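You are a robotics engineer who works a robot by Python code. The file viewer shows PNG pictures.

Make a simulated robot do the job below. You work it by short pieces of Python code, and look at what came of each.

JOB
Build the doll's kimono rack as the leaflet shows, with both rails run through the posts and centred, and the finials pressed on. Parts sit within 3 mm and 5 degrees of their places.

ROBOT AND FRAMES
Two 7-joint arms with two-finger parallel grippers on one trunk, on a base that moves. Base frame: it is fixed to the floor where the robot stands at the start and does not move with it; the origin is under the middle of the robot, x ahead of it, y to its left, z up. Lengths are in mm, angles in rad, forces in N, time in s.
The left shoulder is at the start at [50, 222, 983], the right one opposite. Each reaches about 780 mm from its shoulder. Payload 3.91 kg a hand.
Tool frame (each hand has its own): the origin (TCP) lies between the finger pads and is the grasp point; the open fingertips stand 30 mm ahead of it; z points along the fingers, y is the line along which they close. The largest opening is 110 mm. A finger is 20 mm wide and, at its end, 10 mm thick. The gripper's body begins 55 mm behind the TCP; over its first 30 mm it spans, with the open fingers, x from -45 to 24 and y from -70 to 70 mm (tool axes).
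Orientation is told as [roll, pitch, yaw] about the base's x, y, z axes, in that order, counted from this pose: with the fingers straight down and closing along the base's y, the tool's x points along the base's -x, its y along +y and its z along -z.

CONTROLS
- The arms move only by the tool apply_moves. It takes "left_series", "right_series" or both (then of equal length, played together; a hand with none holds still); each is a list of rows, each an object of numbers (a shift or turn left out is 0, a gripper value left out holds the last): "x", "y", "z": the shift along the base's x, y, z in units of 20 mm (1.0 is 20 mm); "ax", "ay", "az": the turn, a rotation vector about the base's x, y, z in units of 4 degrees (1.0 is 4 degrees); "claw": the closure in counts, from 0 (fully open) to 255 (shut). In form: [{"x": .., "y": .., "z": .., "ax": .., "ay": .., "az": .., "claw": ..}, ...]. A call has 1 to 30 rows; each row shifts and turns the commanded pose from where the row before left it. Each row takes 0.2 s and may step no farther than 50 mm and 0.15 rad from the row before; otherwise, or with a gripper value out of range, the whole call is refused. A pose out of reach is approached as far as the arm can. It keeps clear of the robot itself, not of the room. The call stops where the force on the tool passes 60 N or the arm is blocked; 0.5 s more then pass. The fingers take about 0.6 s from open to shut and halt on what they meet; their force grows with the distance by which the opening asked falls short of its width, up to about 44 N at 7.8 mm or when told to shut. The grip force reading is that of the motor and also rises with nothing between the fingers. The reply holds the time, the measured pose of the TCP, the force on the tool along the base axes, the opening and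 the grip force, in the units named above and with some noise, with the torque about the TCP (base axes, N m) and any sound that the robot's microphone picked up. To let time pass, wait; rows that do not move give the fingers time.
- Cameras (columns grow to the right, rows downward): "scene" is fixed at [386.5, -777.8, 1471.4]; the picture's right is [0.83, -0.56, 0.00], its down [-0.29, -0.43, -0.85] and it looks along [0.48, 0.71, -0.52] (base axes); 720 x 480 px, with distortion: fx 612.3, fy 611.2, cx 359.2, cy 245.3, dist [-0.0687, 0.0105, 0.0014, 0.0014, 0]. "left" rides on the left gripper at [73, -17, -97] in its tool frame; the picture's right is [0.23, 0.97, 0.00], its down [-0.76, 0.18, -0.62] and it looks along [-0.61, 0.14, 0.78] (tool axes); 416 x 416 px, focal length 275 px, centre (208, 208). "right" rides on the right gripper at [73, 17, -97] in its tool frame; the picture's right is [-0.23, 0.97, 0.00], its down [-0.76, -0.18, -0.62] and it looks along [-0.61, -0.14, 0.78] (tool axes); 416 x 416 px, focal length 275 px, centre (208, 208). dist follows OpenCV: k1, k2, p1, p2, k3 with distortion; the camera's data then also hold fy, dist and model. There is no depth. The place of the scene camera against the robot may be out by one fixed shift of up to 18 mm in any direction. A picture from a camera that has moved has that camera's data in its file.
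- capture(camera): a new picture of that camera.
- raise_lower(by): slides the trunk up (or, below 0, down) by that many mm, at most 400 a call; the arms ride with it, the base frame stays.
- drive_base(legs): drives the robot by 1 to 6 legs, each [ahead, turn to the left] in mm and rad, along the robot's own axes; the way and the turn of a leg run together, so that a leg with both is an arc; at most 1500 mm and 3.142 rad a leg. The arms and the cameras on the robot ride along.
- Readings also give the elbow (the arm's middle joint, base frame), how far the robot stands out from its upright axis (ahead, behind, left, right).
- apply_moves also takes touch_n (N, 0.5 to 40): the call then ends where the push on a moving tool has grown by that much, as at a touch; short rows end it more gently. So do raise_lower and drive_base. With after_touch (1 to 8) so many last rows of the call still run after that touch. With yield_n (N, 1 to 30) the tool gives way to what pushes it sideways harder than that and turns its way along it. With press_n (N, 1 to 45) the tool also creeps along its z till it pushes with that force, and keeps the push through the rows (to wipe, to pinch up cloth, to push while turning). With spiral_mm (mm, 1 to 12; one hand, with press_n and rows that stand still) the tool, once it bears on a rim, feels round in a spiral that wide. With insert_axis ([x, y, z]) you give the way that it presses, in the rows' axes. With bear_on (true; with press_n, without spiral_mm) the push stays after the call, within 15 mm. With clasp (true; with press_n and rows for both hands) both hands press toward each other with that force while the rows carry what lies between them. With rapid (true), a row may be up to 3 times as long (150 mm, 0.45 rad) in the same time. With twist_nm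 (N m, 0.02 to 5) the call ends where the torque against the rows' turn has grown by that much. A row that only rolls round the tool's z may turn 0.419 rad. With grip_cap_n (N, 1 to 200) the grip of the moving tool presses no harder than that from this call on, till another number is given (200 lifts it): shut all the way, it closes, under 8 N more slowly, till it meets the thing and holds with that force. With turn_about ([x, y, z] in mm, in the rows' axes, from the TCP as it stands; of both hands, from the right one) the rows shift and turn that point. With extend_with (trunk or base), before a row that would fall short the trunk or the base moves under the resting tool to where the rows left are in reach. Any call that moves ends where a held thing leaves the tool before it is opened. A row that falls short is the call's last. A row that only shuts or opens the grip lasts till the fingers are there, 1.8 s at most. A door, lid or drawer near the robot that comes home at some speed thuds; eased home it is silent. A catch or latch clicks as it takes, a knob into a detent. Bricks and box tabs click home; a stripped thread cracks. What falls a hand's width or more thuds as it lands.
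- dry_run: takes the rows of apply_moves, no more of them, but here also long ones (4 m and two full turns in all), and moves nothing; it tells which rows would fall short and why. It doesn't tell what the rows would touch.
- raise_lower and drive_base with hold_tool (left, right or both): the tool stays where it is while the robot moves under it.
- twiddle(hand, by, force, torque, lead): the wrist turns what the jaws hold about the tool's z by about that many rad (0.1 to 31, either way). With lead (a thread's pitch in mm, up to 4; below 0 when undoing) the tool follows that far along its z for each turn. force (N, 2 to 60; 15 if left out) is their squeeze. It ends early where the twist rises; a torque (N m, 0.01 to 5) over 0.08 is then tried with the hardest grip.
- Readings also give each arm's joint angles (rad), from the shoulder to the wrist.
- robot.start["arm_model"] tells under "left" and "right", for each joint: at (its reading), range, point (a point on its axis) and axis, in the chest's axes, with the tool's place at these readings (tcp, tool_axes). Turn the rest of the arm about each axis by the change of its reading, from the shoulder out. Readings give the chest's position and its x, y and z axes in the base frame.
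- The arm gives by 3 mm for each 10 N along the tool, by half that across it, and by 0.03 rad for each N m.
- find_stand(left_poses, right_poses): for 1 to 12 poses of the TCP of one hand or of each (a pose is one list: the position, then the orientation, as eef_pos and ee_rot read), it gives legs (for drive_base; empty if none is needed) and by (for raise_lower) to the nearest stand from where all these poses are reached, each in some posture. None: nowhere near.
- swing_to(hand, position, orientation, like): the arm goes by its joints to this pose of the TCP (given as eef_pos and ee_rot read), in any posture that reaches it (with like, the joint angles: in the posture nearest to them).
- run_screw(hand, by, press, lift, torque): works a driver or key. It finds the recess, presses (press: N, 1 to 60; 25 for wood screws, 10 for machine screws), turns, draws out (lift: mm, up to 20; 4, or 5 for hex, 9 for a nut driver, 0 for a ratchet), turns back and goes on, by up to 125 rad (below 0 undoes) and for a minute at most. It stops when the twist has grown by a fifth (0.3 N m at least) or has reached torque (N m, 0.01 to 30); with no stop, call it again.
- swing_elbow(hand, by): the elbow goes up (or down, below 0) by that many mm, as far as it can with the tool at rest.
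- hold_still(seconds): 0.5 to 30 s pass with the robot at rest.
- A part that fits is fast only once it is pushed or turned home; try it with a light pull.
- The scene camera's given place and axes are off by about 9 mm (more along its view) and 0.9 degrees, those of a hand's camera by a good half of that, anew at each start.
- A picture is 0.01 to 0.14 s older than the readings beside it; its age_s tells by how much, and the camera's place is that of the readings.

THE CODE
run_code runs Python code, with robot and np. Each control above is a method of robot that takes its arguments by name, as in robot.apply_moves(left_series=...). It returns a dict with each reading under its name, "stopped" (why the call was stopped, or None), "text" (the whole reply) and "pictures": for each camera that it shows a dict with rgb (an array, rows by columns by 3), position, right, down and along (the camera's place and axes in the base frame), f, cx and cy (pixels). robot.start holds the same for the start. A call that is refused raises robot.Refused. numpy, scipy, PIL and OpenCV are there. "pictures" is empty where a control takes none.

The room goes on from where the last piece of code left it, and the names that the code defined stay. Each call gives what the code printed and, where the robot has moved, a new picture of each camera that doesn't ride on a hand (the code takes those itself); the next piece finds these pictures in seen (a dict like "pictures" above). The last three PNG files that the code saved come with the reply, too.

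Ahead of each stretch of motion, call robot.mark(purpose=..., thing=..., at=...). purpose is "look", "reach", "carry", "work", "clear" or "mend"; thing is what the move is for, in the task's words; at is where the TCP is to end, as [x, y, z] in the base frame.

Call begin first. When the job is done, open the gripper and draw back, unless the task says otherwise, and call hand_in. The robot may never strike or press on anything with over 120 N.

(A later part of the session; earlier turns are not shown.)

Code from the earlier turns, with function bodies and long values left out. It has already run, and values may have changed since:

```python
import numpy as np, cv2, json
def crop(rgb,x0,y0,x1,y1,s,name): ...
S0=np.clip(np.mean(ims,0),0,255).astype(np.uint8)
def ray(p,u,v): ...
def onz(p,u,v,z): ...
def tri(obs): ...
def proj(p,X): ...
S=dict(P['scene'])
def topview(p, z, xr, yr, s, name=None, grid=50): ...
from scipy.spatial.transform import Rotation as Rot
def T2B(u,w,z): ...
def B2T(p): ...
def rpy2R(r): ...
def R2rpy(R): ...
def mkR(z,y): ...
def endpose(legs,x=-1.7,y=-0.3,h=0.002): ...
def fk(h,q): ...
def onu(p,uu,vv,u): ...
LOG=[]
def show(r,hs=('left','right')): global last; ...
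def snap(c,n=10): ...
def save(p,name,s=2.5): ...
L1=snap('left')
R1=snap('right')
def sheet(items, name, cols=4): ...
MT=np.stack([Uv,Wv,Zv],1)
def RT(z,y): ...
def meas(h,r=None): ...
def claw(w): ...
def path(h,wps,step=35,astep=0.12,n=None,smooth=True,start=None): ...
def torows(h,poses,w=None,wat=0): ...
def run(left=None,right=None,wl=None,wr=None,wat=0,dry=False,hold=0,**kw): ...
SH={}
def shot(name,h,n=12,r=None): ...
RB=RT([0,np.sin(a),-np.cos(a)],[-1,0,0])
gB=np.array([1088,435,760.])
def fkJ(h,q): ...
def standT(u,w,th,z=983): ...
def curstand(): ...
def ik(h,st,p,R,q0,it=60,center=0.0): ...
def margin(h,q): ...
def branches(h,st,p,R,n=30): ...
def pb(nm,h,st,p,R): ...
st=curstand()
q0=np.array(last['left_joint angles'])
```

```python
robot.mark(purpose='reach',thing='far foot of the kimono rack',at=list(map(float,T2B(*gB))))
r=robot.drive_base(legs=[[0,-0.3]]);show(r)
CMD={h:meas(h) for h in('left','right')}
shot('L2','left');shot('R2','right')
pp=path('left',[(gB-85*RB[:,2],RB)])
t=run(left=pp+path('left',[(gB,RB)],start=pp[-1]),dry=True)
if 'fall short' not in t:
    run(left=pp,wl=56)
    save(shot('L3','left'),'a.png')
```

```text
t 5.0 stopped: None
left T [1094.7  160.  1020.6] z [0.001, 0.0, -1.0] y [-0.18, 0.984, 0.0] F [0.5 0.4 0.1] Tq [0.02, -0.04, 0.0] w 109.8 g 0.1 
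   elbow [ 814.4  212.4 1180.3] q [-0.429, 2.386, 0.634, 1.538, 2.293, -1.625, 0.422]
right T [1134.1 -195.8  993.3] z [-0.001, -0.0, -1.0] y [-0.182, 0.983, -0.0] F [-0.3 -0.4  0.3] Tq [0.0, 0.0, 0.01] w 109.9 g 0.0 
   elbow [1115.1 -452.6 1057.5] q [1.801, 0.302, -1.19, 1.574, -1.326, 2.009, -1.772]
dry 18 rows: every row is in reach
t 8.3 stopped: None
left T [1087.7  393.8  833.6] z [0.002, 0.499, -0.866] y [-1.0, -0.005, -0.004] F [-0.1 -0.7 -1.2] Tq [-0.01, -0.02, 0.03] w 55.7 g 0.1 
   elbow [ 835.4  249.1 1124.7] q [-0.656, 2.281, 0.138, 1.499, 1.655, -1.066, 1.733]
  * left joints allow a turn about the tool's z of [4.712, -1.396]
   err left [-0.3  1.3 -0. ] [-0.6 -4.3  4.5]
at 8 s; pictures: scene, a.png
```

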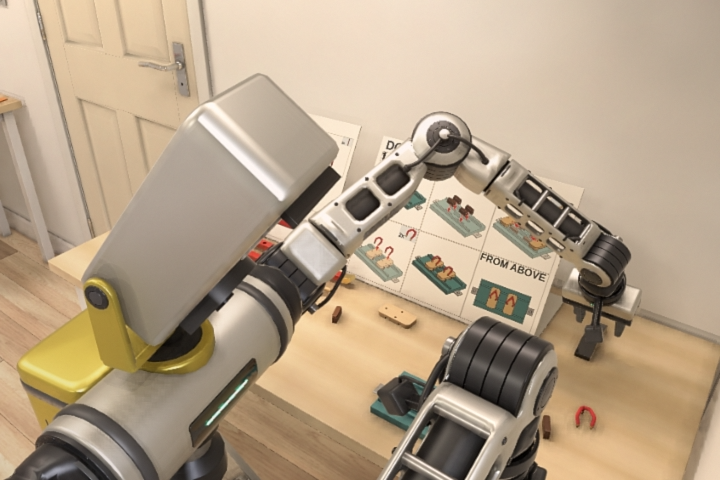

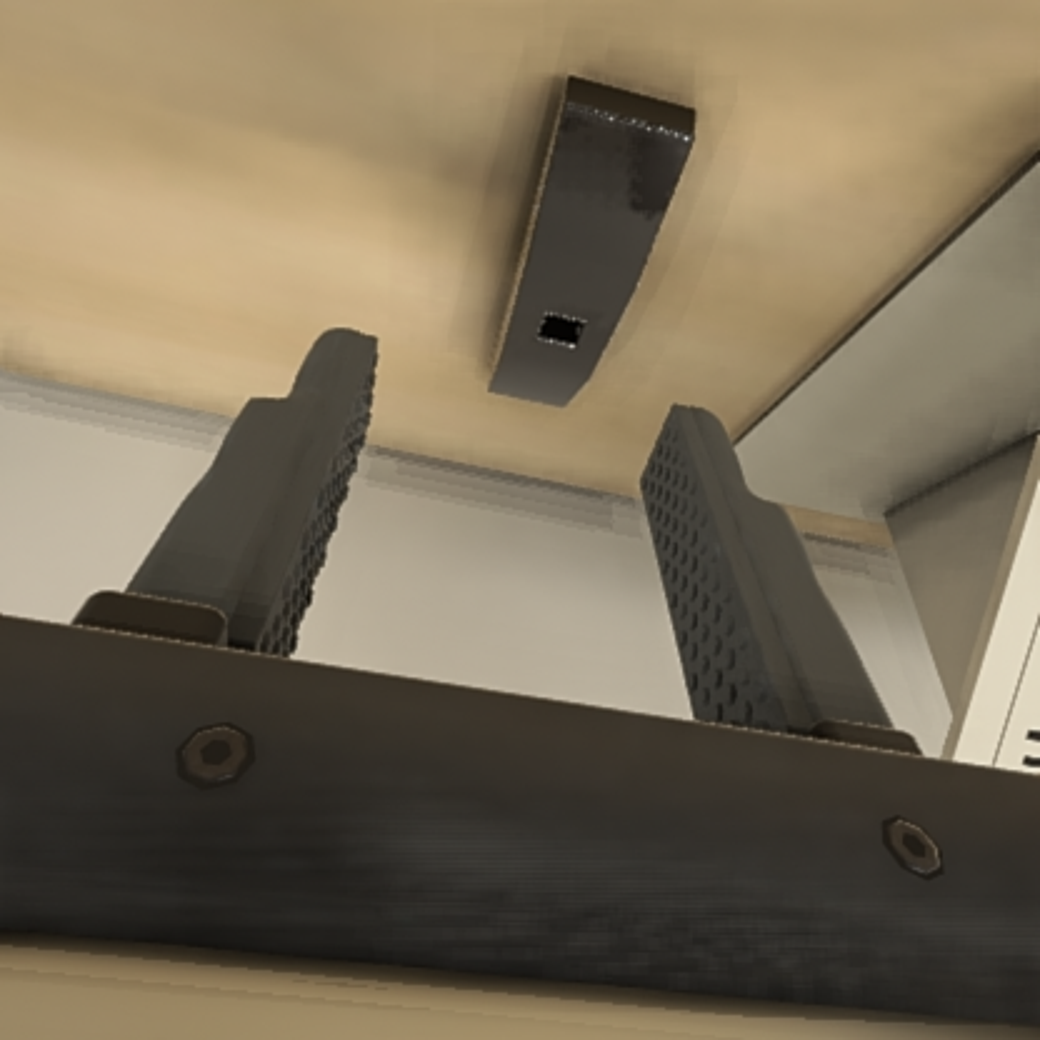

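```python
save(SH['L2'],'a.png',2.5)
def gam(rgb,g=0.6): return (255*(rgb/255.)**g).astype(np.uint8)
L3=SH['L3']
sheet([(gam(L3['rgb']),252,45,35,10),(gam(L3['rgb']),220,135,35,10),(gam(L3['rgb']),140,150,35,10),(gam(L3['rgb']),272,180,35,10)],'b.png',2)
```

```text
at 8 s; pictures: a.png, b.png
```

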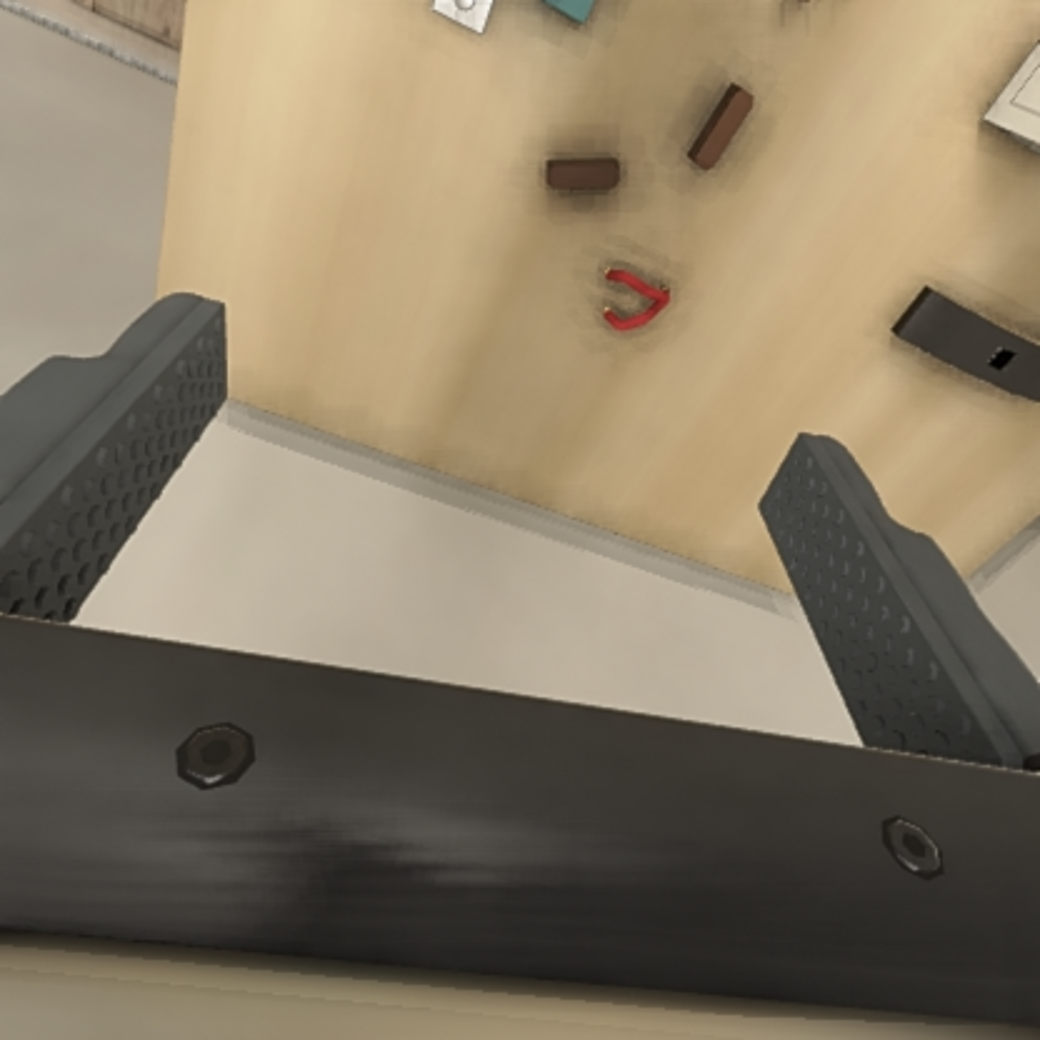

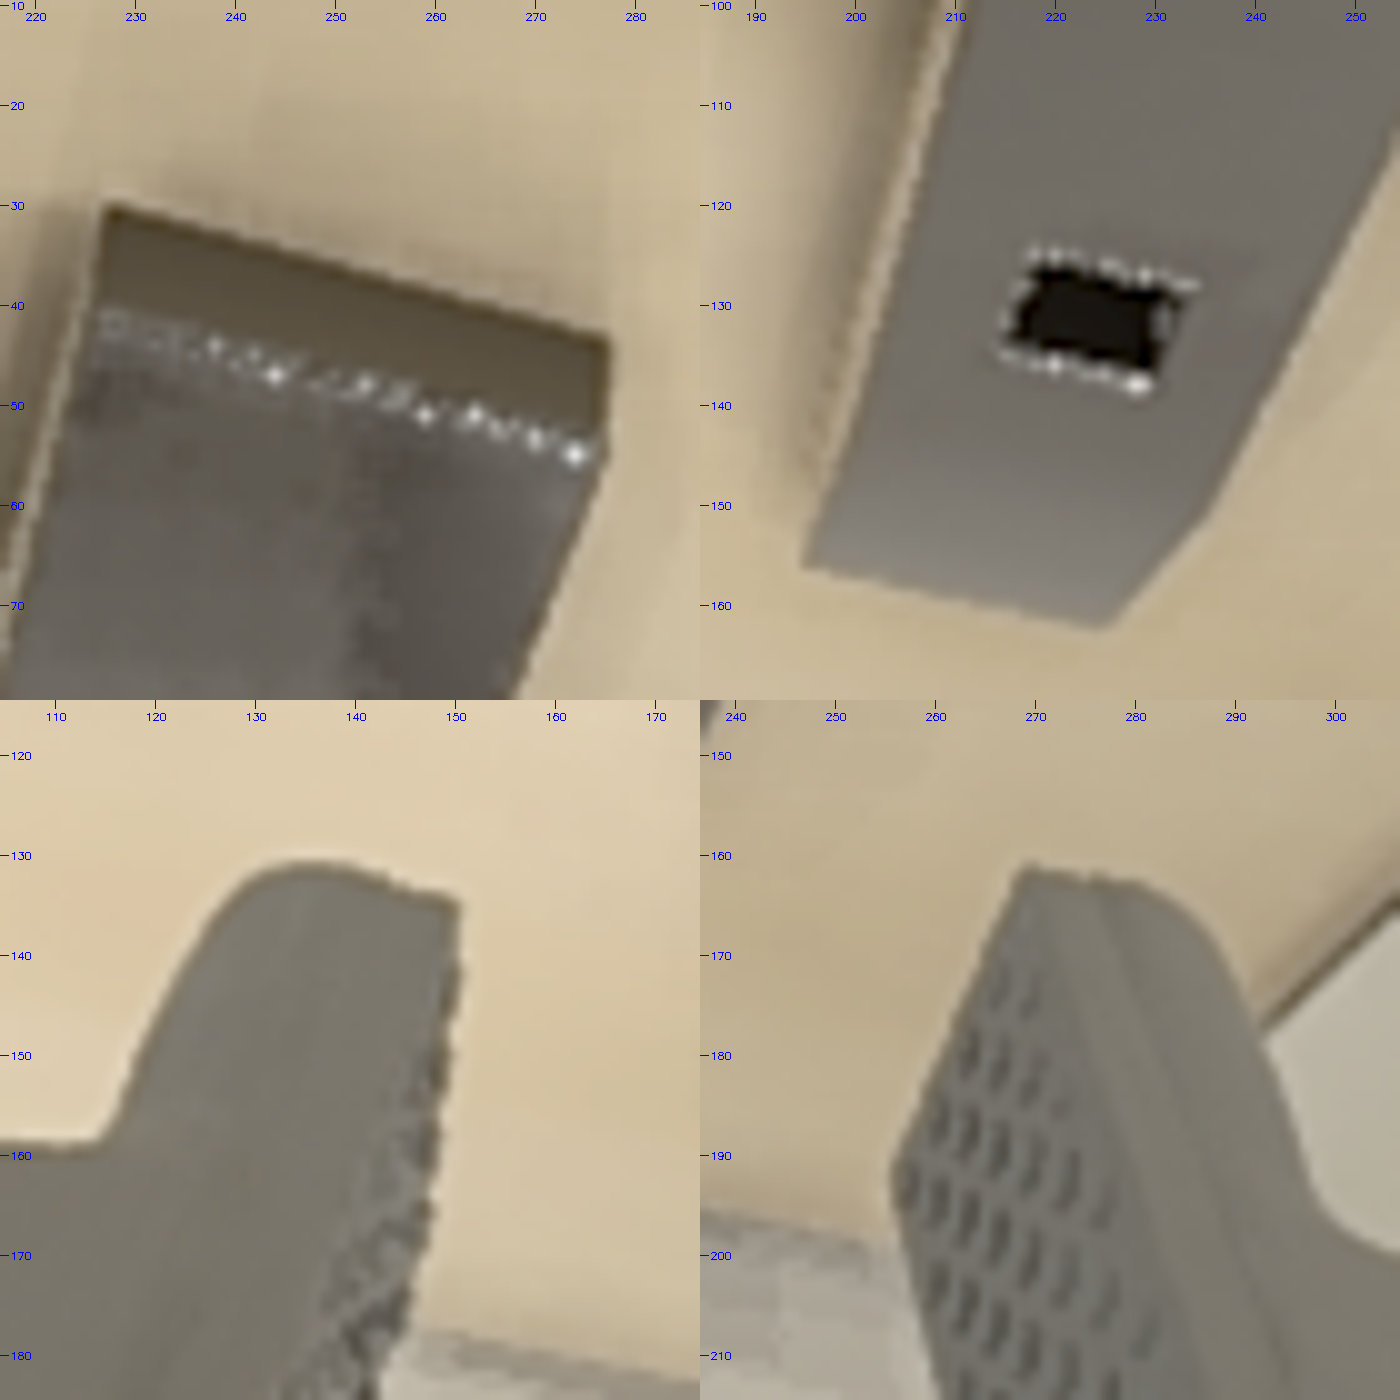

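```python
L2=SH['L2']
sheet([(gam(L2['rgb']),385,135,32,7),(L2['rgb'],400,45,32,7),(L2['rgb'],208,20,32,7),(L2['rgb'],253,120,32,7),
       (L1['rgb'],250,132,32,7),(L1['rgb'],88,42,32,7),(L1['rgb'],128,152,32,7),(R1['rgb'],384,42,32,7),
       (S0,530,340,32,7),(S0,495,445,32,7),(S0,585,418,32,7),(R1['rgb'],232,200,32,7)],'a.png',4)
save(SH['R2'],'b.png',1.5)
```

```text
at 8 s; pictures: a.png, b.png
```

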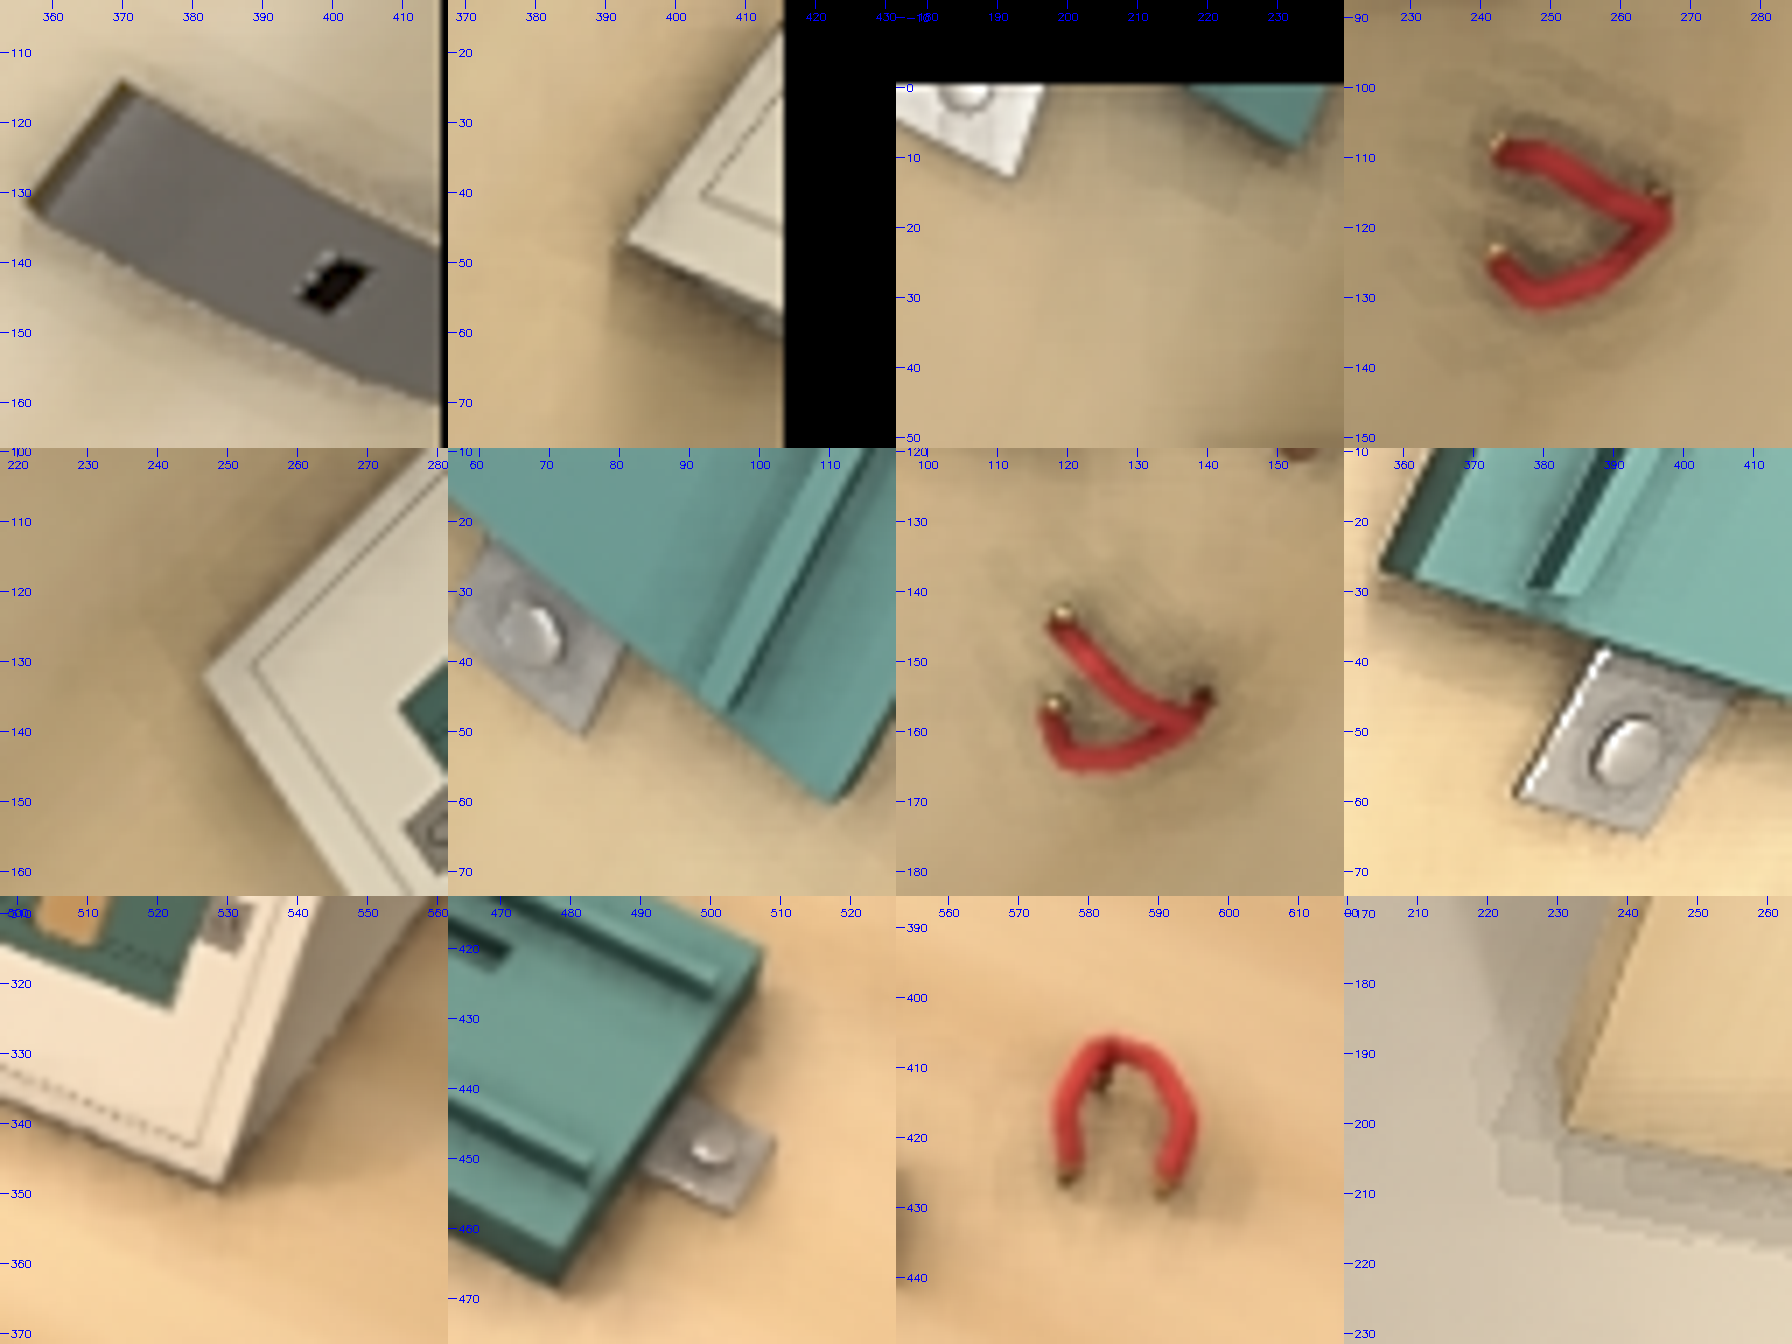

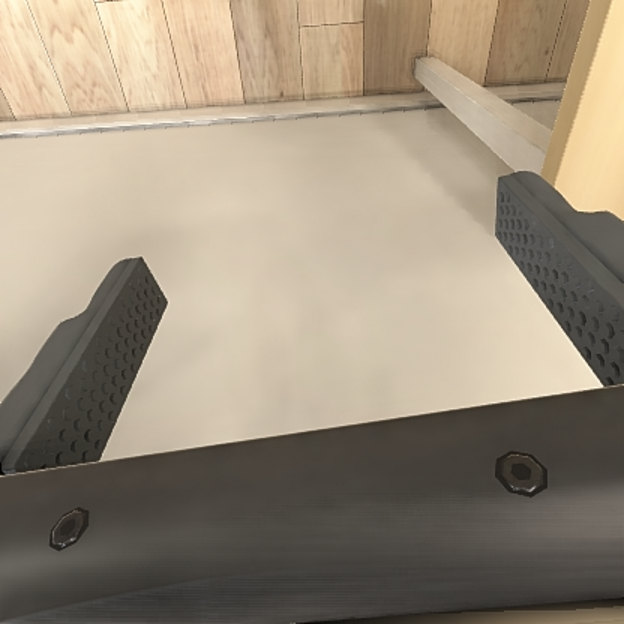

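```python
def rv(v):
    th=np.sqrt(v[0]*v[0]+v[1]*v[1]+v[2]*v[2])
    if th<1e-12: return np.eye(3)
    a=np.array(v)/th;K=np.array([[0,-a[2],a[1]],[a[2],0,-a[0]],[-a[1],a[0],0]]);return np.eye(3)+np.sin(th)*K+(1-np.cos(th))*K@K
def ortho(M): U,_,V=np.linalg.svd(M);return U@V
ENOM={'left':(np.array([72.5,-17.3,-97.4]),ortho(np.array([[0.2268,0.9739,0],[-0.7622,0.1775,-0.6225],[-0.6063,0.1412,0.7826]]).T)),
      'right':(np.array([72.5,17.3,-97.4]),ortho(np.array([[-0.2268,0.9739,0],[-0.7622,-0.1775,-0.6225],[-0.6063,-0.1412,0.7826]]).T))}
def camT(p): return B2T(p['position']),ortho(MT.T@np.stack([p['right'],p['down'],p['along']],1))
PV={};PR={}   # values, priors
def par(n,v,s=1e3,force=False):
    if n not in PV or force: PV[n]=float(v);PR[n]=(float(v),s)
def par6(n,sp,sr):
    for k in 'xyz': par(n+'.'+k,0,sp);par(n+'.r'+k,0,sr)
def get6(P,n): return np.array([P[n+'.x'],P[n+'.y'],P[n+'.z']]),rv([P[n+'.rx'],P[n+'.ry'],P[n+'.rz']])
for h in('left','right'): par6('E'+h,4,0.007)
par6('Escene',10,0.012)
def reg(name):
    p=SH[name]
    if p['cam']=='scene': p['prior']=camT(p);return
    t,R=p['tool'];c,C=camT(p);e,E=ENOM[p['cam']]
    R2=C@E.T;Rm=ortho(R+R2);t2=c-Rm@e
    p['prior']=((t+t2)/2,Rm);par6('d'+name,0.5,0.0009)
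def toolpose(P,name):
    t,R=SH[name]['prior'];d,D=get6(P,'d'+name);return t+d,D@R
def campose(P,name,intool=False):
    p=SH[name]
    if p['cam']=='scene':
        c,C=p['prior'];d,D=get6(P,'Escene');return c+d,D@C
    e,E=ENOM[p['cam']];d,D=get6(P,'E'+p['cam']);e=e+d;E=D@E
    if intool: return e,E
    t,R=toolpose(P,name);return t+R@e,R@E
def pj(P,name,X,intool=False):
    p=SH[name];c,C=campose(P,name,intool);Y=(np.atleast_2d(X)-c)@C;x=Y[:,0]/Y[:,2];y=Y[:,1]/Y[:,2]
    if 'dist' in p:
        k1,k2,p1,p2,k3=p['dist'];r2=x*x+y*y;g=1+k1*r2+k2*r2*r2
        x,y=x*g+2*p1*x*y+p2*(r2+2*x*x),y*g+p1*(r2+2*y*y)+2*p2*x*y
    return np.stack([p['f']*x+p['cx']-0.5,p.get('fy',p['f'])*y+p['cy']-0.5],1)
def bray(name,uu,vv,intool=False):
    p=SH[name];c,C=campose(PV,name,intool)
    if 'dist' in p:
        K=np.array([[p['f'],0,p['cx']-.5],[0,p['fy'],p['cy']-.5],[0,0,1]]);x,y=cv2.undistortPoints(np.array([[[uu,vv]]],float),K,np.array(p['dist'],float))[0,0]
    else: x,y=(uu-p['cx']+.5)/p['f'],(vv-p['cy']+.5)/p['f']
    d=C@np.array([x,y,1]);return c,d/np.linalg.norm(d)
def bp(name,uu,vv,val,ax=2,intool=False):
    c,d=bray(name,uu,vv,intool);return c+d*(val-c[ax])/d[ax]
OBS={}
def ob(key,name,fn,pix,s=0.5,intool=False,nrm=None):
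    pix=np.atleast_2d(np.array(pix,float))
    if nrm is None: OBS[key+'@'+name]=lambda P:((pj(P,name,fn(P),intool)-pix)/s).ravel()
    else: OBS[key+'@'+name]=lambda P:((pj(P,name,fn(P),intool)-pix)*nrm).sum(1)/s
class Rec(dict):
    def __getitem__(s,k): s.used.add(k);return dict.__getitem__(s,k)
def solve(it=6,verbose=True,free=None):
    global COV,NAMES
    deps={}
    P=Rec(PV)
    for k,f in OBS.items(): P.used=set();f(P);deps[k]=sorted(P.used)
    NAMES=sorted(set(sum(deps.values(),[])));ix={n:i for i,n in enumerate(NAMES)}
    for _ in range(it):
        H=np.diag([1/PR[n][1]**2 for n in NAMES]);g=np.array([(PV[n]-PR[n][0])/PR[n][1]**2 for n in NAMES])
        for k,f in OBS.items():
            r0=f(PV);J=np.zeros((len(r0),len(deps[k])))
            for j,n in enumerate(deps[k]):
                v=PV[n];PV[n]=v+1e-5;J[:,j]=(f(PV)-r0)/1e-5;PV[n]=v
            w=1/(1+(r0/2.5)**2) if _>1 else 1/np.maximum(1,np.abs(r0)/8)
            I=[ix[n] for n in deps[k]];H[np.ix_(I,I)]+=J.T@(J*w[:,None]);g[I]+=J.T@(w*r0)
        dx=-np.linalg.solve(H,g)
        for n,d in zip(NAMES,dx): PV[n]+=d
    COV=np.linalg.inv(H)
    if verbose: print({k:round(float(np.sqrt(np.mean(f(PV)**2))),1) for k,f in OBS.items() if np.sqrt(np.mean(f(PV)**2))>1.3})
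def rep(*pre):
    for p_ in pre:
        print('  '.join('%s=%.*f(%.*f)'%(n,4 if abs(PR[n][1])<0.2 else 2,PV[n],4 if abs(PR[n][1])<0.2 else 2,np.sqrt(COV[i,i])) for i,n in enumerate(NAMES) if n.startswith(p_)))
def fpt(n,obs,z=None,s=0.5):
    if n+'.u' not in PV:
        X=bp(obs[0][0],obs[0][1],obs[0][2],z or 730)
        par(n+'.u',X[0]);par(n+'.w',X[1]);par(n+'.z',X[2],100)
    for nm,a,b in obs: ob(n,nm,lambda P:np.array([P[n+'.u'],P[n+'.w'],P[n+'.z']]),[a,b],s)
S['cam']='scene';S['f32']=S0.astype(np.float32);SH['S']=S
for n in SH: reg(n)
par('zt',725,20)
for n,v in dict(L=110,W=26,he=9,H=24,Lt=44,hh=6).items(): par('foot.'+n,v,10)
def flat(n,u,w,yaw): par(n+'.u',u);par(n+'.w',w);par(n+'.yaw',yaw,0.19)
def flatpose(P,n,z=0): return np.array([P[n+'.u'],P[n+'.w'],P['zt']+z]),rv([0,0,P[n+'.yaw']])
def footpts(P,keys):
    L,W,he,H,Lt,hh=[P['foot.'+k] for k in('L','W','he','H','Lt','hh')];out=[]
    for k,sa,sb in keys:
        out.append({'b':[sb*W/2,sa*L/2,0],'e':[sb*W/2,sa*L/2,he],'k':[sb*W/2,sa*Lt/2,H],'h':[sb*hh,sa*hh,H],'c':[0,0,H-0.7]}[k])
    return np.array(out)
def footob(n,shotn,d,s=0.5):
    ks=list(d)
    def fn(P): t,R=flatpose(P,n);return footpts(P,ks)@R.T+t
    ob(n,shotn,fn,[d[k] for k in ks],s)
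flat('B0',1085,450,0)
footob('B0','L3',{('b',-1,1):(226.8,29.5),('b',-1,-1):(277.7,43.3),('e',-1,1):(225.3,41.3),('e',-1,-1):(277.5,55.5),('e',1,1):(194.5,156.2),('e',1,-1):(225,162.6),('k',1,-1):(235.2,151),('h',-1,1):(217.3,124.5),('h',-1,-1):(234.5,128),('h',1,1):(214,135),('h',1,-1):(230,138.7)})
footob('B0','L1',{('b',-1,-1):(229.8,177.3),('b',-1,1):(218.3,188),('e',-1,1):(218.3,190.5),('e',1,1):(265,223.8),('e',1,-1):(276.7,215),('b',1,-1):(276,212),('c',0,0):(249.3,207.5)})
footob('B0','L2',{('b',-1,-1):(369.7,113.8),('b',-1,1):(356,131.5),('c',0,0):(400.3,143)})
footob('B0','S',{('b',-1,-1):(573.3,355),('b',-1,1):(589,360.5),('e',1,-1):(593,319.8),('e',1,1):(607.3,325),('c',0,0):(592.6,333.4)})
fpt('lf1',[('L1',253.3,130.4),('L2',403.5,40.2),('S',525.3,343.2)])
fpt('lf2',[('L1',246.3,132.2),('L2',392.8,47),('S',529.5,348.5)])
fpt('tab1',[('L1',75,50.7),('L2',192.3,13),('S',509.3,442),('R1',394.3,64.8)])
fpt('tab2',[('L1',55.7,35.3),('S',503,453),('R1',376,59.3)],s=0.7)
fpt('pin1',[('L1',119.2,143),('L2',242.6,108.2)])
fpt('pin2',[('L1',118,156),('L2',242.2,123.4)])
fpt('jigc',[('R1',362,28.3),('S',478,462.7)],s=0.7)
fpt('ph1',[('L0',286.2,268.5),('S',173,219)],z=755,s=0.7)
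fpt('ph2',[('L0',244.4,271.2),('S',195.2,228.2)],z=755,s=0.7)
fpt('th1',[('L0',312.5,281),('S',175,205.4)],z=755,s=0.7)
flat('A0',335,133,0.78)
footob('A0','L0',{('c',0,0):(173.3,225),('b',-1,1):(151,198.2),('b',-1,-1):(203.7,226.3),('e',1,-1):(195,238.3),('e',1,1):(142.5,210.5)},s=1) if False else None
footob('A0','L0',{('c',0,0):(173.3,225)});footob('A0','S',{('c',0,0):(185.6,272.4)})
par('fin.x',10,3);par('fin.z',30,20);par('fin.y',0.5,2);par('fin.x2',-10,3)
def fingob(shotn,d,s=0.6):
    ks=list(d);wd=SH[shotn]['reading'][SH[shotn]['cam']+'_gripper_width']
    ob('fing',shotn,lambda P:np.array([[sx*P['fin.x'],sy*(wd/2+P['fin.y']),P['fin.z']] for sx,sy in ks]),[d[k] for k in ks],s,intool=True)
fingob('L1',{(1,-1):(89.4,120.8),(-1,-1):(90.4,158.5),(1,1):(319.3,172.5),(-1,1):(302.7,201.5)})
fingob('L3',{(1,-1):(150.4,134.4),(1,1):(268.4,160.8),(-1,1):(255.3,191.5)})
fingob('R1',{(1,-1):(94.2,170.3),(-1,-1):(111.5,201),(1,1):(331.6,117.6),(-1,1):(329.5,156)})
solve(8);rep('Eleft','Eright','Escene','zt','foot','B0','fin','A0','ph','th')
```

```text
{'jigc@S': 1.4}
Eleft.rx=0.0106(0.0030)  Eleft.ry=0.0046(0.0027)  Eleft.rz=-0.0027(0.0021)  Eleft.x=-6.24(0.68)  Eleft.y=3.35(0.48)  Eleft.z=2.01(1.89)
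Eright.rx=-0.0096(0.0036)  Eright.ry=-0.0041(0.0043)  Eright.rz=0.0034(0.0028)  Eright.x=-7.54(0.72)  Eright.y=-4.57(0.66)  Eright.z=5.29(1.90)
Escene.rx=0.0121(0.0047)  Escene.ry=0.0004(0.0029)  Escene.rz=0.0037(0.0025)  Escene.x=-15.55(3.72)  Escene.y=3.09(3.56)  Escene.z=-7.80(5.62)
zt=744.67(2.03)
foot.H=19.82(0.45)  foot.L=108.94(0.74)  foot.Lt=37.81(1.37)  foot.W=27.40(0.28)  foot.he=8.76(0.35)  foot.hh=5.77(0.15)
B0.u=1076.99(0.54)  B0.w=437.55(1.38)  B0.yaw=0.0166(0.0033)
fin.x=9.57(0.12)  fin.y=1.13(0.35)  fin.z=24.87(2.09)
A0.u=330.76(1.46)  A0.w=129.65(1.63)  A0.yaw=0.7800(0.1900)
ph1.u=134.26(2.23)  ph1.w=256.81(3.71)  ph1.z=771.11(3.31)  ph2.u=214.22(1.93)  ph2.w=256.53(3.22)  ph2.z=771.97(2.96)
th1.u=77.81(2.73)  th1.w=307.60(4.35)  th1.z=767.63(3.60)
at 8 s; pictures: none, as the robot has not moved
```

```python
keep={k:OBS.pop(k) for k in list(OBS) if k.startswith('fing')}
solve(6);rep('Eleft','Eright','Escene','zt','foot','B0','tab','pin','lf')
OBS.update(keep);solve(6);rep('Eleft','zt','B0','tab','pin','lf')
for r_ in LOG+[robot.start]:
    if 'left_joint angles' in r_:
        for h in('left','right'):
            P_,Q,_,_=fkJ(h,r_[h+'_joint angles']);A=np.array(r_['chest axes']).T
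            print(h,np.array(r_['chest position'])+A@P_-np.array(r_[h+'_eef_pos']),np.round(Rot.from_matrix(A@Q@rpy2R(r_[h+'_ee_rot']).T).as_rotvec()*1000,1))
```

```text
{}
Eleft.rx=0.0086(0.0037)  Eleft.ry=-0.0013(0.0037)  Eleft.rz=0.0019(0.0035)  Eleft.x=-3.62(1.49)  Eleft.y=1.83(1.71)  Eleft.z=4.94(3.16)
Eright.rx=0.0028(0.0059)  Eright.ry=-0.0049(0.0061)  Eright.rz=0.0049(0.0066)  Eright.x=-3.96(2.65)  Eright.y=-3.98(2.80)  Eright.z=-1.70(3.55)
Escene.rx=0.0125(0.0051)  Escene.ry=-0.0021(0.0031)  Escene.rz=-0.0013(0.0036)  Escene.x=-20.79(4.42)  Escene.y=0.57(4.34)  Escene.z=-9.36(5.87)
zt=742.67(3.32)
foot.H=19.53(0.46)  foot.L=109.14(0.76)  foot.Lt=38.02(1.38)  foot.W=27.27(0.29)  foot.he=8.67(0.35)  foot.hh=5.76(0.15)
B0.u=1078.35(1.61)  B0.w=436.81(1.75)  B0.yaw=0.0136(0.0040)
tab1.u=1056.51(1.30)  tab1.w=123.31(1.55)  tab1.z=749.01(3.48)  tab2.u=1056.65(1.36)  tab2.w=100.30(1.65)  tab2.z=747.84(3.62)
pin1.u=1126.35(1.83)  pin1.w=220.97(1.79)  pin1.z=746.90(4.41)  pin2.u=1144.18(1.97)  pin2.w=229.69(1.87)  pin2.z=749.36(4.47)
lf1.u=985.82(1.52)  lf1.w=349.91(1.71)  lf1.z=751.71(3.57)  lf2.u=995.22(1.52)  lf2.w=347.04(1.73)  lf2.z=746.36(3.58)
{'jigc@S': 1.4}
Eleft.rx=0.0106(0.0030)  Eleft.ry=0.0046(0.0027)  Eleft.rz=-0.0027(0.0021)  Eleft.x=-6.24(0.68)  Eleft.y=3.35(0.48)  Eleft.z=2.01(1.89)
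zt=744.67(2.03)
B0.u=1076.99(0.54)  B0.w=437.55(1.38)  B0.yaw=0.0166(0.0033)
tab1.u=1057.01(0.70)  tab1.w=124.26(0.90)  tab1.z=750.76(2.50)  tab2.u=1057.22(0.82)  tab2.w=101.29(1.04)  tab2.z=749.94(2.61)
pin1.u=1126.30(1.30)  pin1.w=222.45(1.17)  pin1.z=748.61(3.70)  pin2.u=1144.11(1.46)  pin2.w=231.27(1.24)  pin2.z=750.94(3.77)
lf1.u=985.01(0.71)  lf1.w=350.73(1.38)  lf1.z=753.88(2.43)  lf2.u=994.41(0.70)  lf2.w=347.88(1.40)  lf2.z=748.52(2.46)
left [-0.5 -2.6  0.1] [ 1.  -2.9 -1. ]
right [ 1.  -1.   0.2] [-0.1  1.1  0.3]
left [ 1.4 -2.  -1.1] [-0.7 -0.1  1.8]
right [ 1.2 -2.5 -0.9] [-0.8 -0.2 -0.8]
left [ 0.6 -2.8 -0.5] [-3.2 -0.5  1. ]
right [ 1.2 -2.5 -0.9] [-0.9 -0.3 -1.1]
left [-0.4 -1.6  1.4] [0.6 0.1 0.6]
right [ 0.7 -1.   0.1] [-0.7  0.8  0.6]
at 8 s; pictures: none, as the robot has not moved
```

```python
print('plate edge',bp('L3',415,60,746),bp('L3',295,176,746))
# edge of the front sheet: intersect the planes of two views
def plane(n,a,b):
    c,d1=bray(n,*a);_,d2=bray(n,*b);nn=np.cross(d1,d2);return nn,nn@c
pl=[plane('L1',(246.3,132.2),(308,226)),plane('S',(529.5,348.5),(583.5,188))]
for z in (750,850,950): print(np.linalg.solve(np.array([pl[0][0],pl[1][0],[0,0,1]]),[pl[0][1],pl[1][1],z]))
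sheet([(L3['rgb'],370,240,70,6),(seen['scene']['rgb'],600,310,70,6)],'a.png')
```

```text
plate edge [994.6 370.1 746. ] [992.6 499.8 746. ]
[994.9 349.3 750. ]
[994.2 403.9 850. ]
[993.4 458.5 950. ]
at 8 s; pictures: a.png
```

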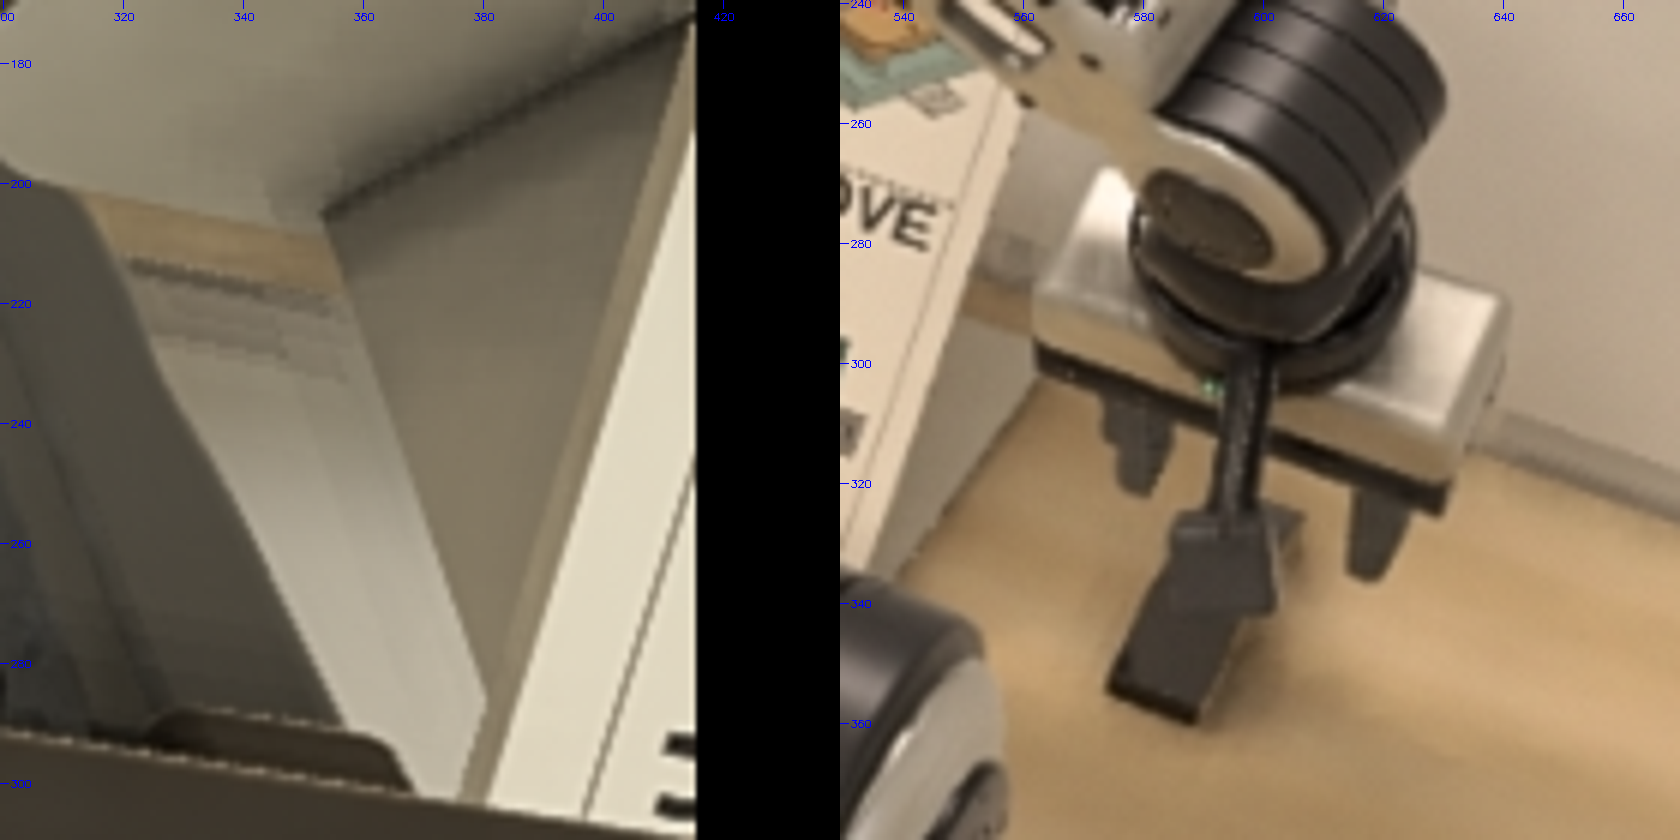

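```python
RB=rv([0,0,0.016-0.003])@RT([0,0.5,-np.sqrt(3)/2],[-1,0,0])
g=np.array([1077.6,418,783.])
run(left=path('left',[(g+[0,-6,22],RB),(g,RB)],step=20))
shot('L4','left');reg('L4')
ps=path('left',[(g-[0,0,15],RB)],n=12,smooth=False);ps.append((ps[-1][0]+[0,0,3],RB))
r=run(left=ps,touch_n=2.5,after_touch=1);print(r['text'])
save(shot('L5','left'),'a.png');reg('L5')
```

```text
t 9.5 stopped: None
left T [1079.1  417.8  782.9] z [-0.002, 0.5, -0.866] y [-1.0, -0.013, -0.005] F [ 0.1 -0.  -0.1] Tq [-0.03, -0.01, -0.03] w 55.7 g 0.1 
   elbow [ 844.2  254.6 1100.1] q [-0.792, 2.236, 0.138, 1.436, 1.602, -0.96, 1.749]
  * left joints allow a turn about the tool's z of [4.712, -1.222]
   err left [ 1.5 -0.2 -0.1] [ 0.5 -5.2 -0. ]
t 12.8 stopped: None
left T [1078.8  420.9  774.1] z [-0.002, 0.5, -0.866] y [-1.0, -0.013, -0.005] F [ 0.5 -0.5  0.1] Tq [0.01, -0.01, 0.02] w 55.7 g 0.0 
   elbow [ 849.8  256.2 1096.5] q [-0.817, 2.248, 0.12, 1.428, 1.613, -0.925, 1.758]
  * left joints allow a turn about the tool's z of [4.712, -1.222]
  * a touch in row 12; it went on from row 13 
   err left [1.2 2.9 3.1] [ 0.5 -5.2 -0. ]
t: 12.8
left_eef_pos: [1207.1, -293.9, 774.1]
left_ee_rot: [-0.006, -0.524, 0.361]
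left_force: [-0.3, -0.6, 0.1]
left_wrist_torque: [-0.01, -0.01, 0.02]
left_gripper_width: 55.7
left_finger_force: 0.0
left_joint angles: [-0.817, 2.248, 0.12, 1.428, 1.613, -0.925, 1.758]
left_elbow: [974.7, -134.1, 1096.5]
right_eef_pos: [645.3, -554.6, 993.4]
right_ee_rot: [0.0, 0.001, -1.043]
right_force: [-0.6, 0.2, -0.8]
right_wrist_torque: [0.0, 0.03, 0.03]
right_gripper_width: 109.9
right_finger_force: 0.0
right_joint angles: [1.799, 0.304, -1.19, 1.576, -1.326, 2.009, -1.772]
right_elbow: [391.3, -619.2, 1054.9]
left joints allow a turn about the tool's z of: [4.712, -1.222]
a touch in row 12; it went on from row 13
trunk travel left (down, up): [-226.0, 257.0]
robot x, y, heading: [480.6, -185.6, -1.048]
stands out: [510.0, 293.0, 601.0, 360.0]
chest position: [481.8, -186.0, 983.6]
chest axes: [[0.5026, -0.8645, 0.0], [0.8645, 0.5026, 0.0], [0.0, 0.0, 1.0]]
at 13 s; pictures: scene, a.png
```

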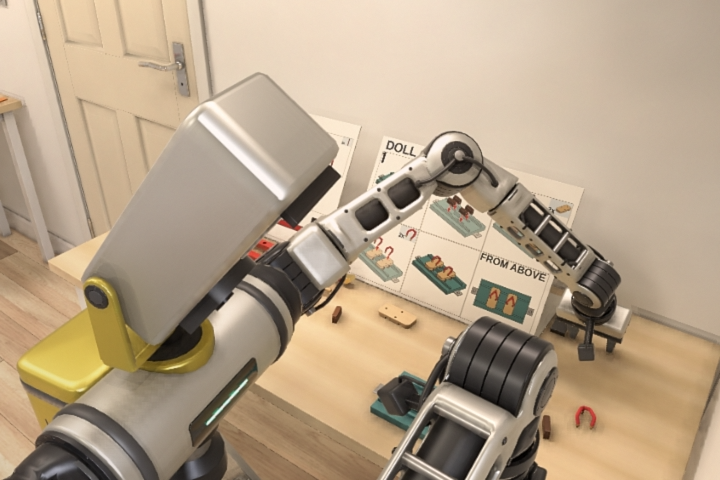

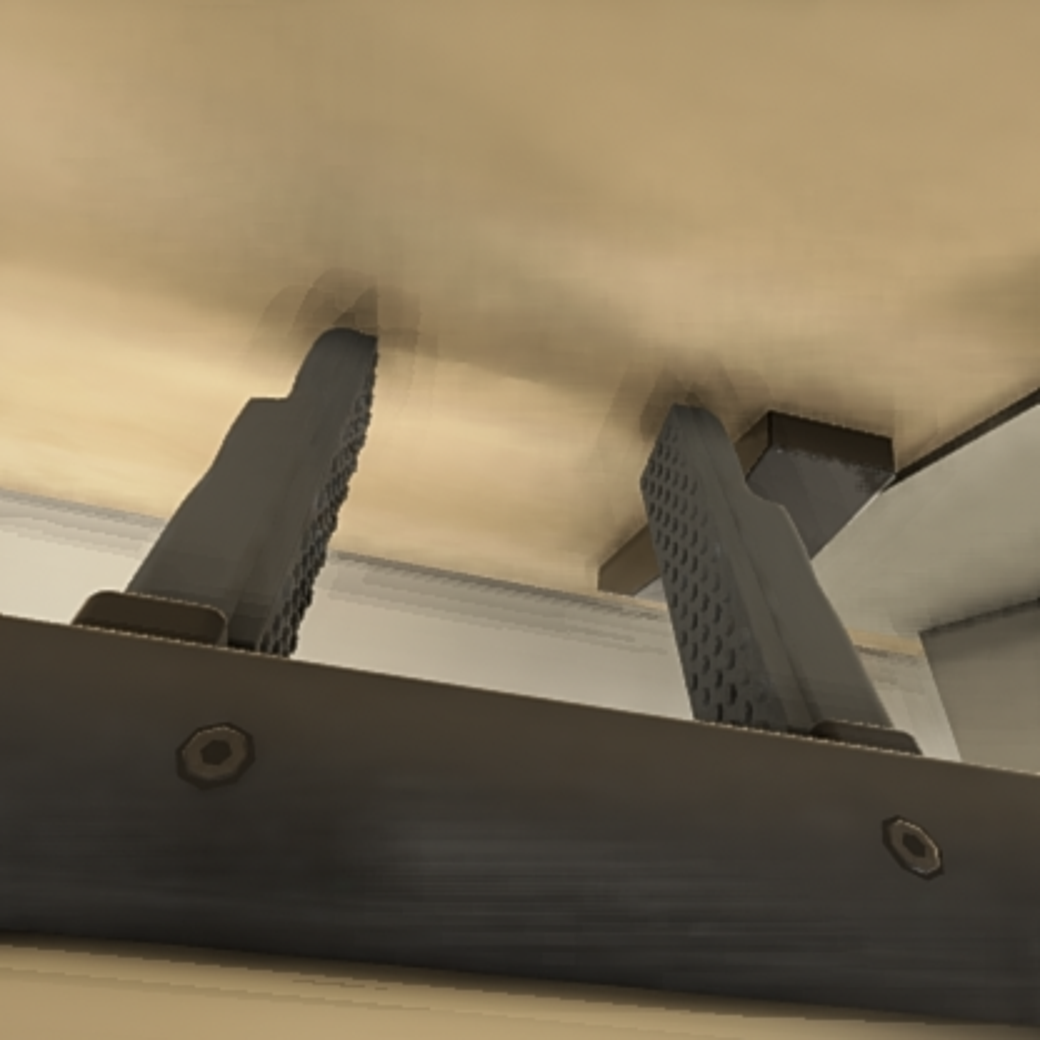

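```python
save(SH['L4'],'a.png',2)
L5=SH['L5']
sheet([(gam(L5['rgb']),300,205,70,6),(snap('scene')['rgb'],590,330,70,6)],'b.png')
for nm,px in dict(nb_r=(308,164),nb_l=(356.5,174.5),far=(239,227)).items(): print(nm,bp('L5',*px,PV['zt']))
print(LOG[-2])
```

```text
nb_r [1030.2  423.2  744.7]
nb_l [1003.6  422.3  744.7]
far [1030.4  533.7  744.7]
{'stopped': None, 'text': "t: 9.5\nleft_eef_pos: [1204.3, -295.2, 782.9]\nleft_ee_rot: [-0.006, -0.524, 0.361]\nleft_force: [0.0, -0.1, -0.1]\nleft_wrist_torque: [-0.02, 0.02, -0.03]\nleft_gripper_width: 55.7\nleft_finger_force: 0.1\nleft_joint angles: [-0.792, 2.236, 0.138, 1.436, 1.602, -0.96, 1.749]\nleft_elbow: [971.3, -129.4, 1100.1]\nright_eef_pos: [645.3, -554.5, 993.4]\nright_ee_rot: [0.0, 0.001, -1.043]\nright_force: [-0.3, 0.1, -0.2]\nright_wrist_torque: [-0.02, 0.04, 0.0]\nright_gripper_width: 109.9\nright_finger_force: 0.0\nright_joint angles: [1.801, 0.302, -1.189, 1.574, -1.326, 2.009, -1.772]\nright_elbow: [392.8, -619.4, 1057.8]\nleft joints allow a turn about the tool's z of: [4.712, -1.222]\ntrunk travel left (down, up): [-225.0, 257.0]\nrobot x, y, heading: [480.5, -185.6, -1.048]\nstands out: [511.0, 293.0, 599.0, 360.0]\nchest position: [482.5, -188.6, 982.5]\nchest axes: [[0.5026, -0.8645, 0.0001], [0.8645, 0.5026, 0.0001], [-0.0001, 0.0001, 1.0]]", 't': 9.5, 'left_eef_pos': [1204.3, -295.2, 782.9], 'left_ee_rot': [-0.006, -0.524, 0.361], 'left_force': [0.0, -0.1, -0.1], 'left_wrist_torque': [-0.02, 0.02, -0.03], 'left_gripper_width': 55.7, 'left_finger_force': 0.1, 'left_joint angles': [-0.792, 2.236, 0.138, 1.436, 1.602, -0.96, 1.749], 'left_elbow': [971.3, -129.4, 1100.1], 'right_eef_pos': [645.3, -554.5, 993.4], 'right_ee_rot': [0.0, 0.001, -1.043], 'right_force': [-0.3, 0.1, -0.2], 'right_wrist_torque':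 [-0.02, 0.04, 0.0], 'right_gripper_width': 109.9, 'right_finger_force': 0.0, 'right_joint angles': [1.801, 0.302, -1.189, 1.574, -1.326, 2.009, -1.772], 'right_elbow': [392.8, -619.4, 1057.8], "left joints allow a turn about the tool's z of": [4.712, -1.222], 'trunk travel left (down, up)': [-225.0, 257.0], 'robot x, y, heading': [480.5, -185.6, -1.048], 'stands out': [511.0, 293.0, 599.0, 360.0], 'chest position': [482.5, -188.6, 982.5], 'chest axes': [[0.5026, -0.8645, 0.0001], [0.8645, 0.5026, 0.0001], [-0.0001, 0.0001, 1.0]]}
at 13 s; pictures: a.png, b.png
```

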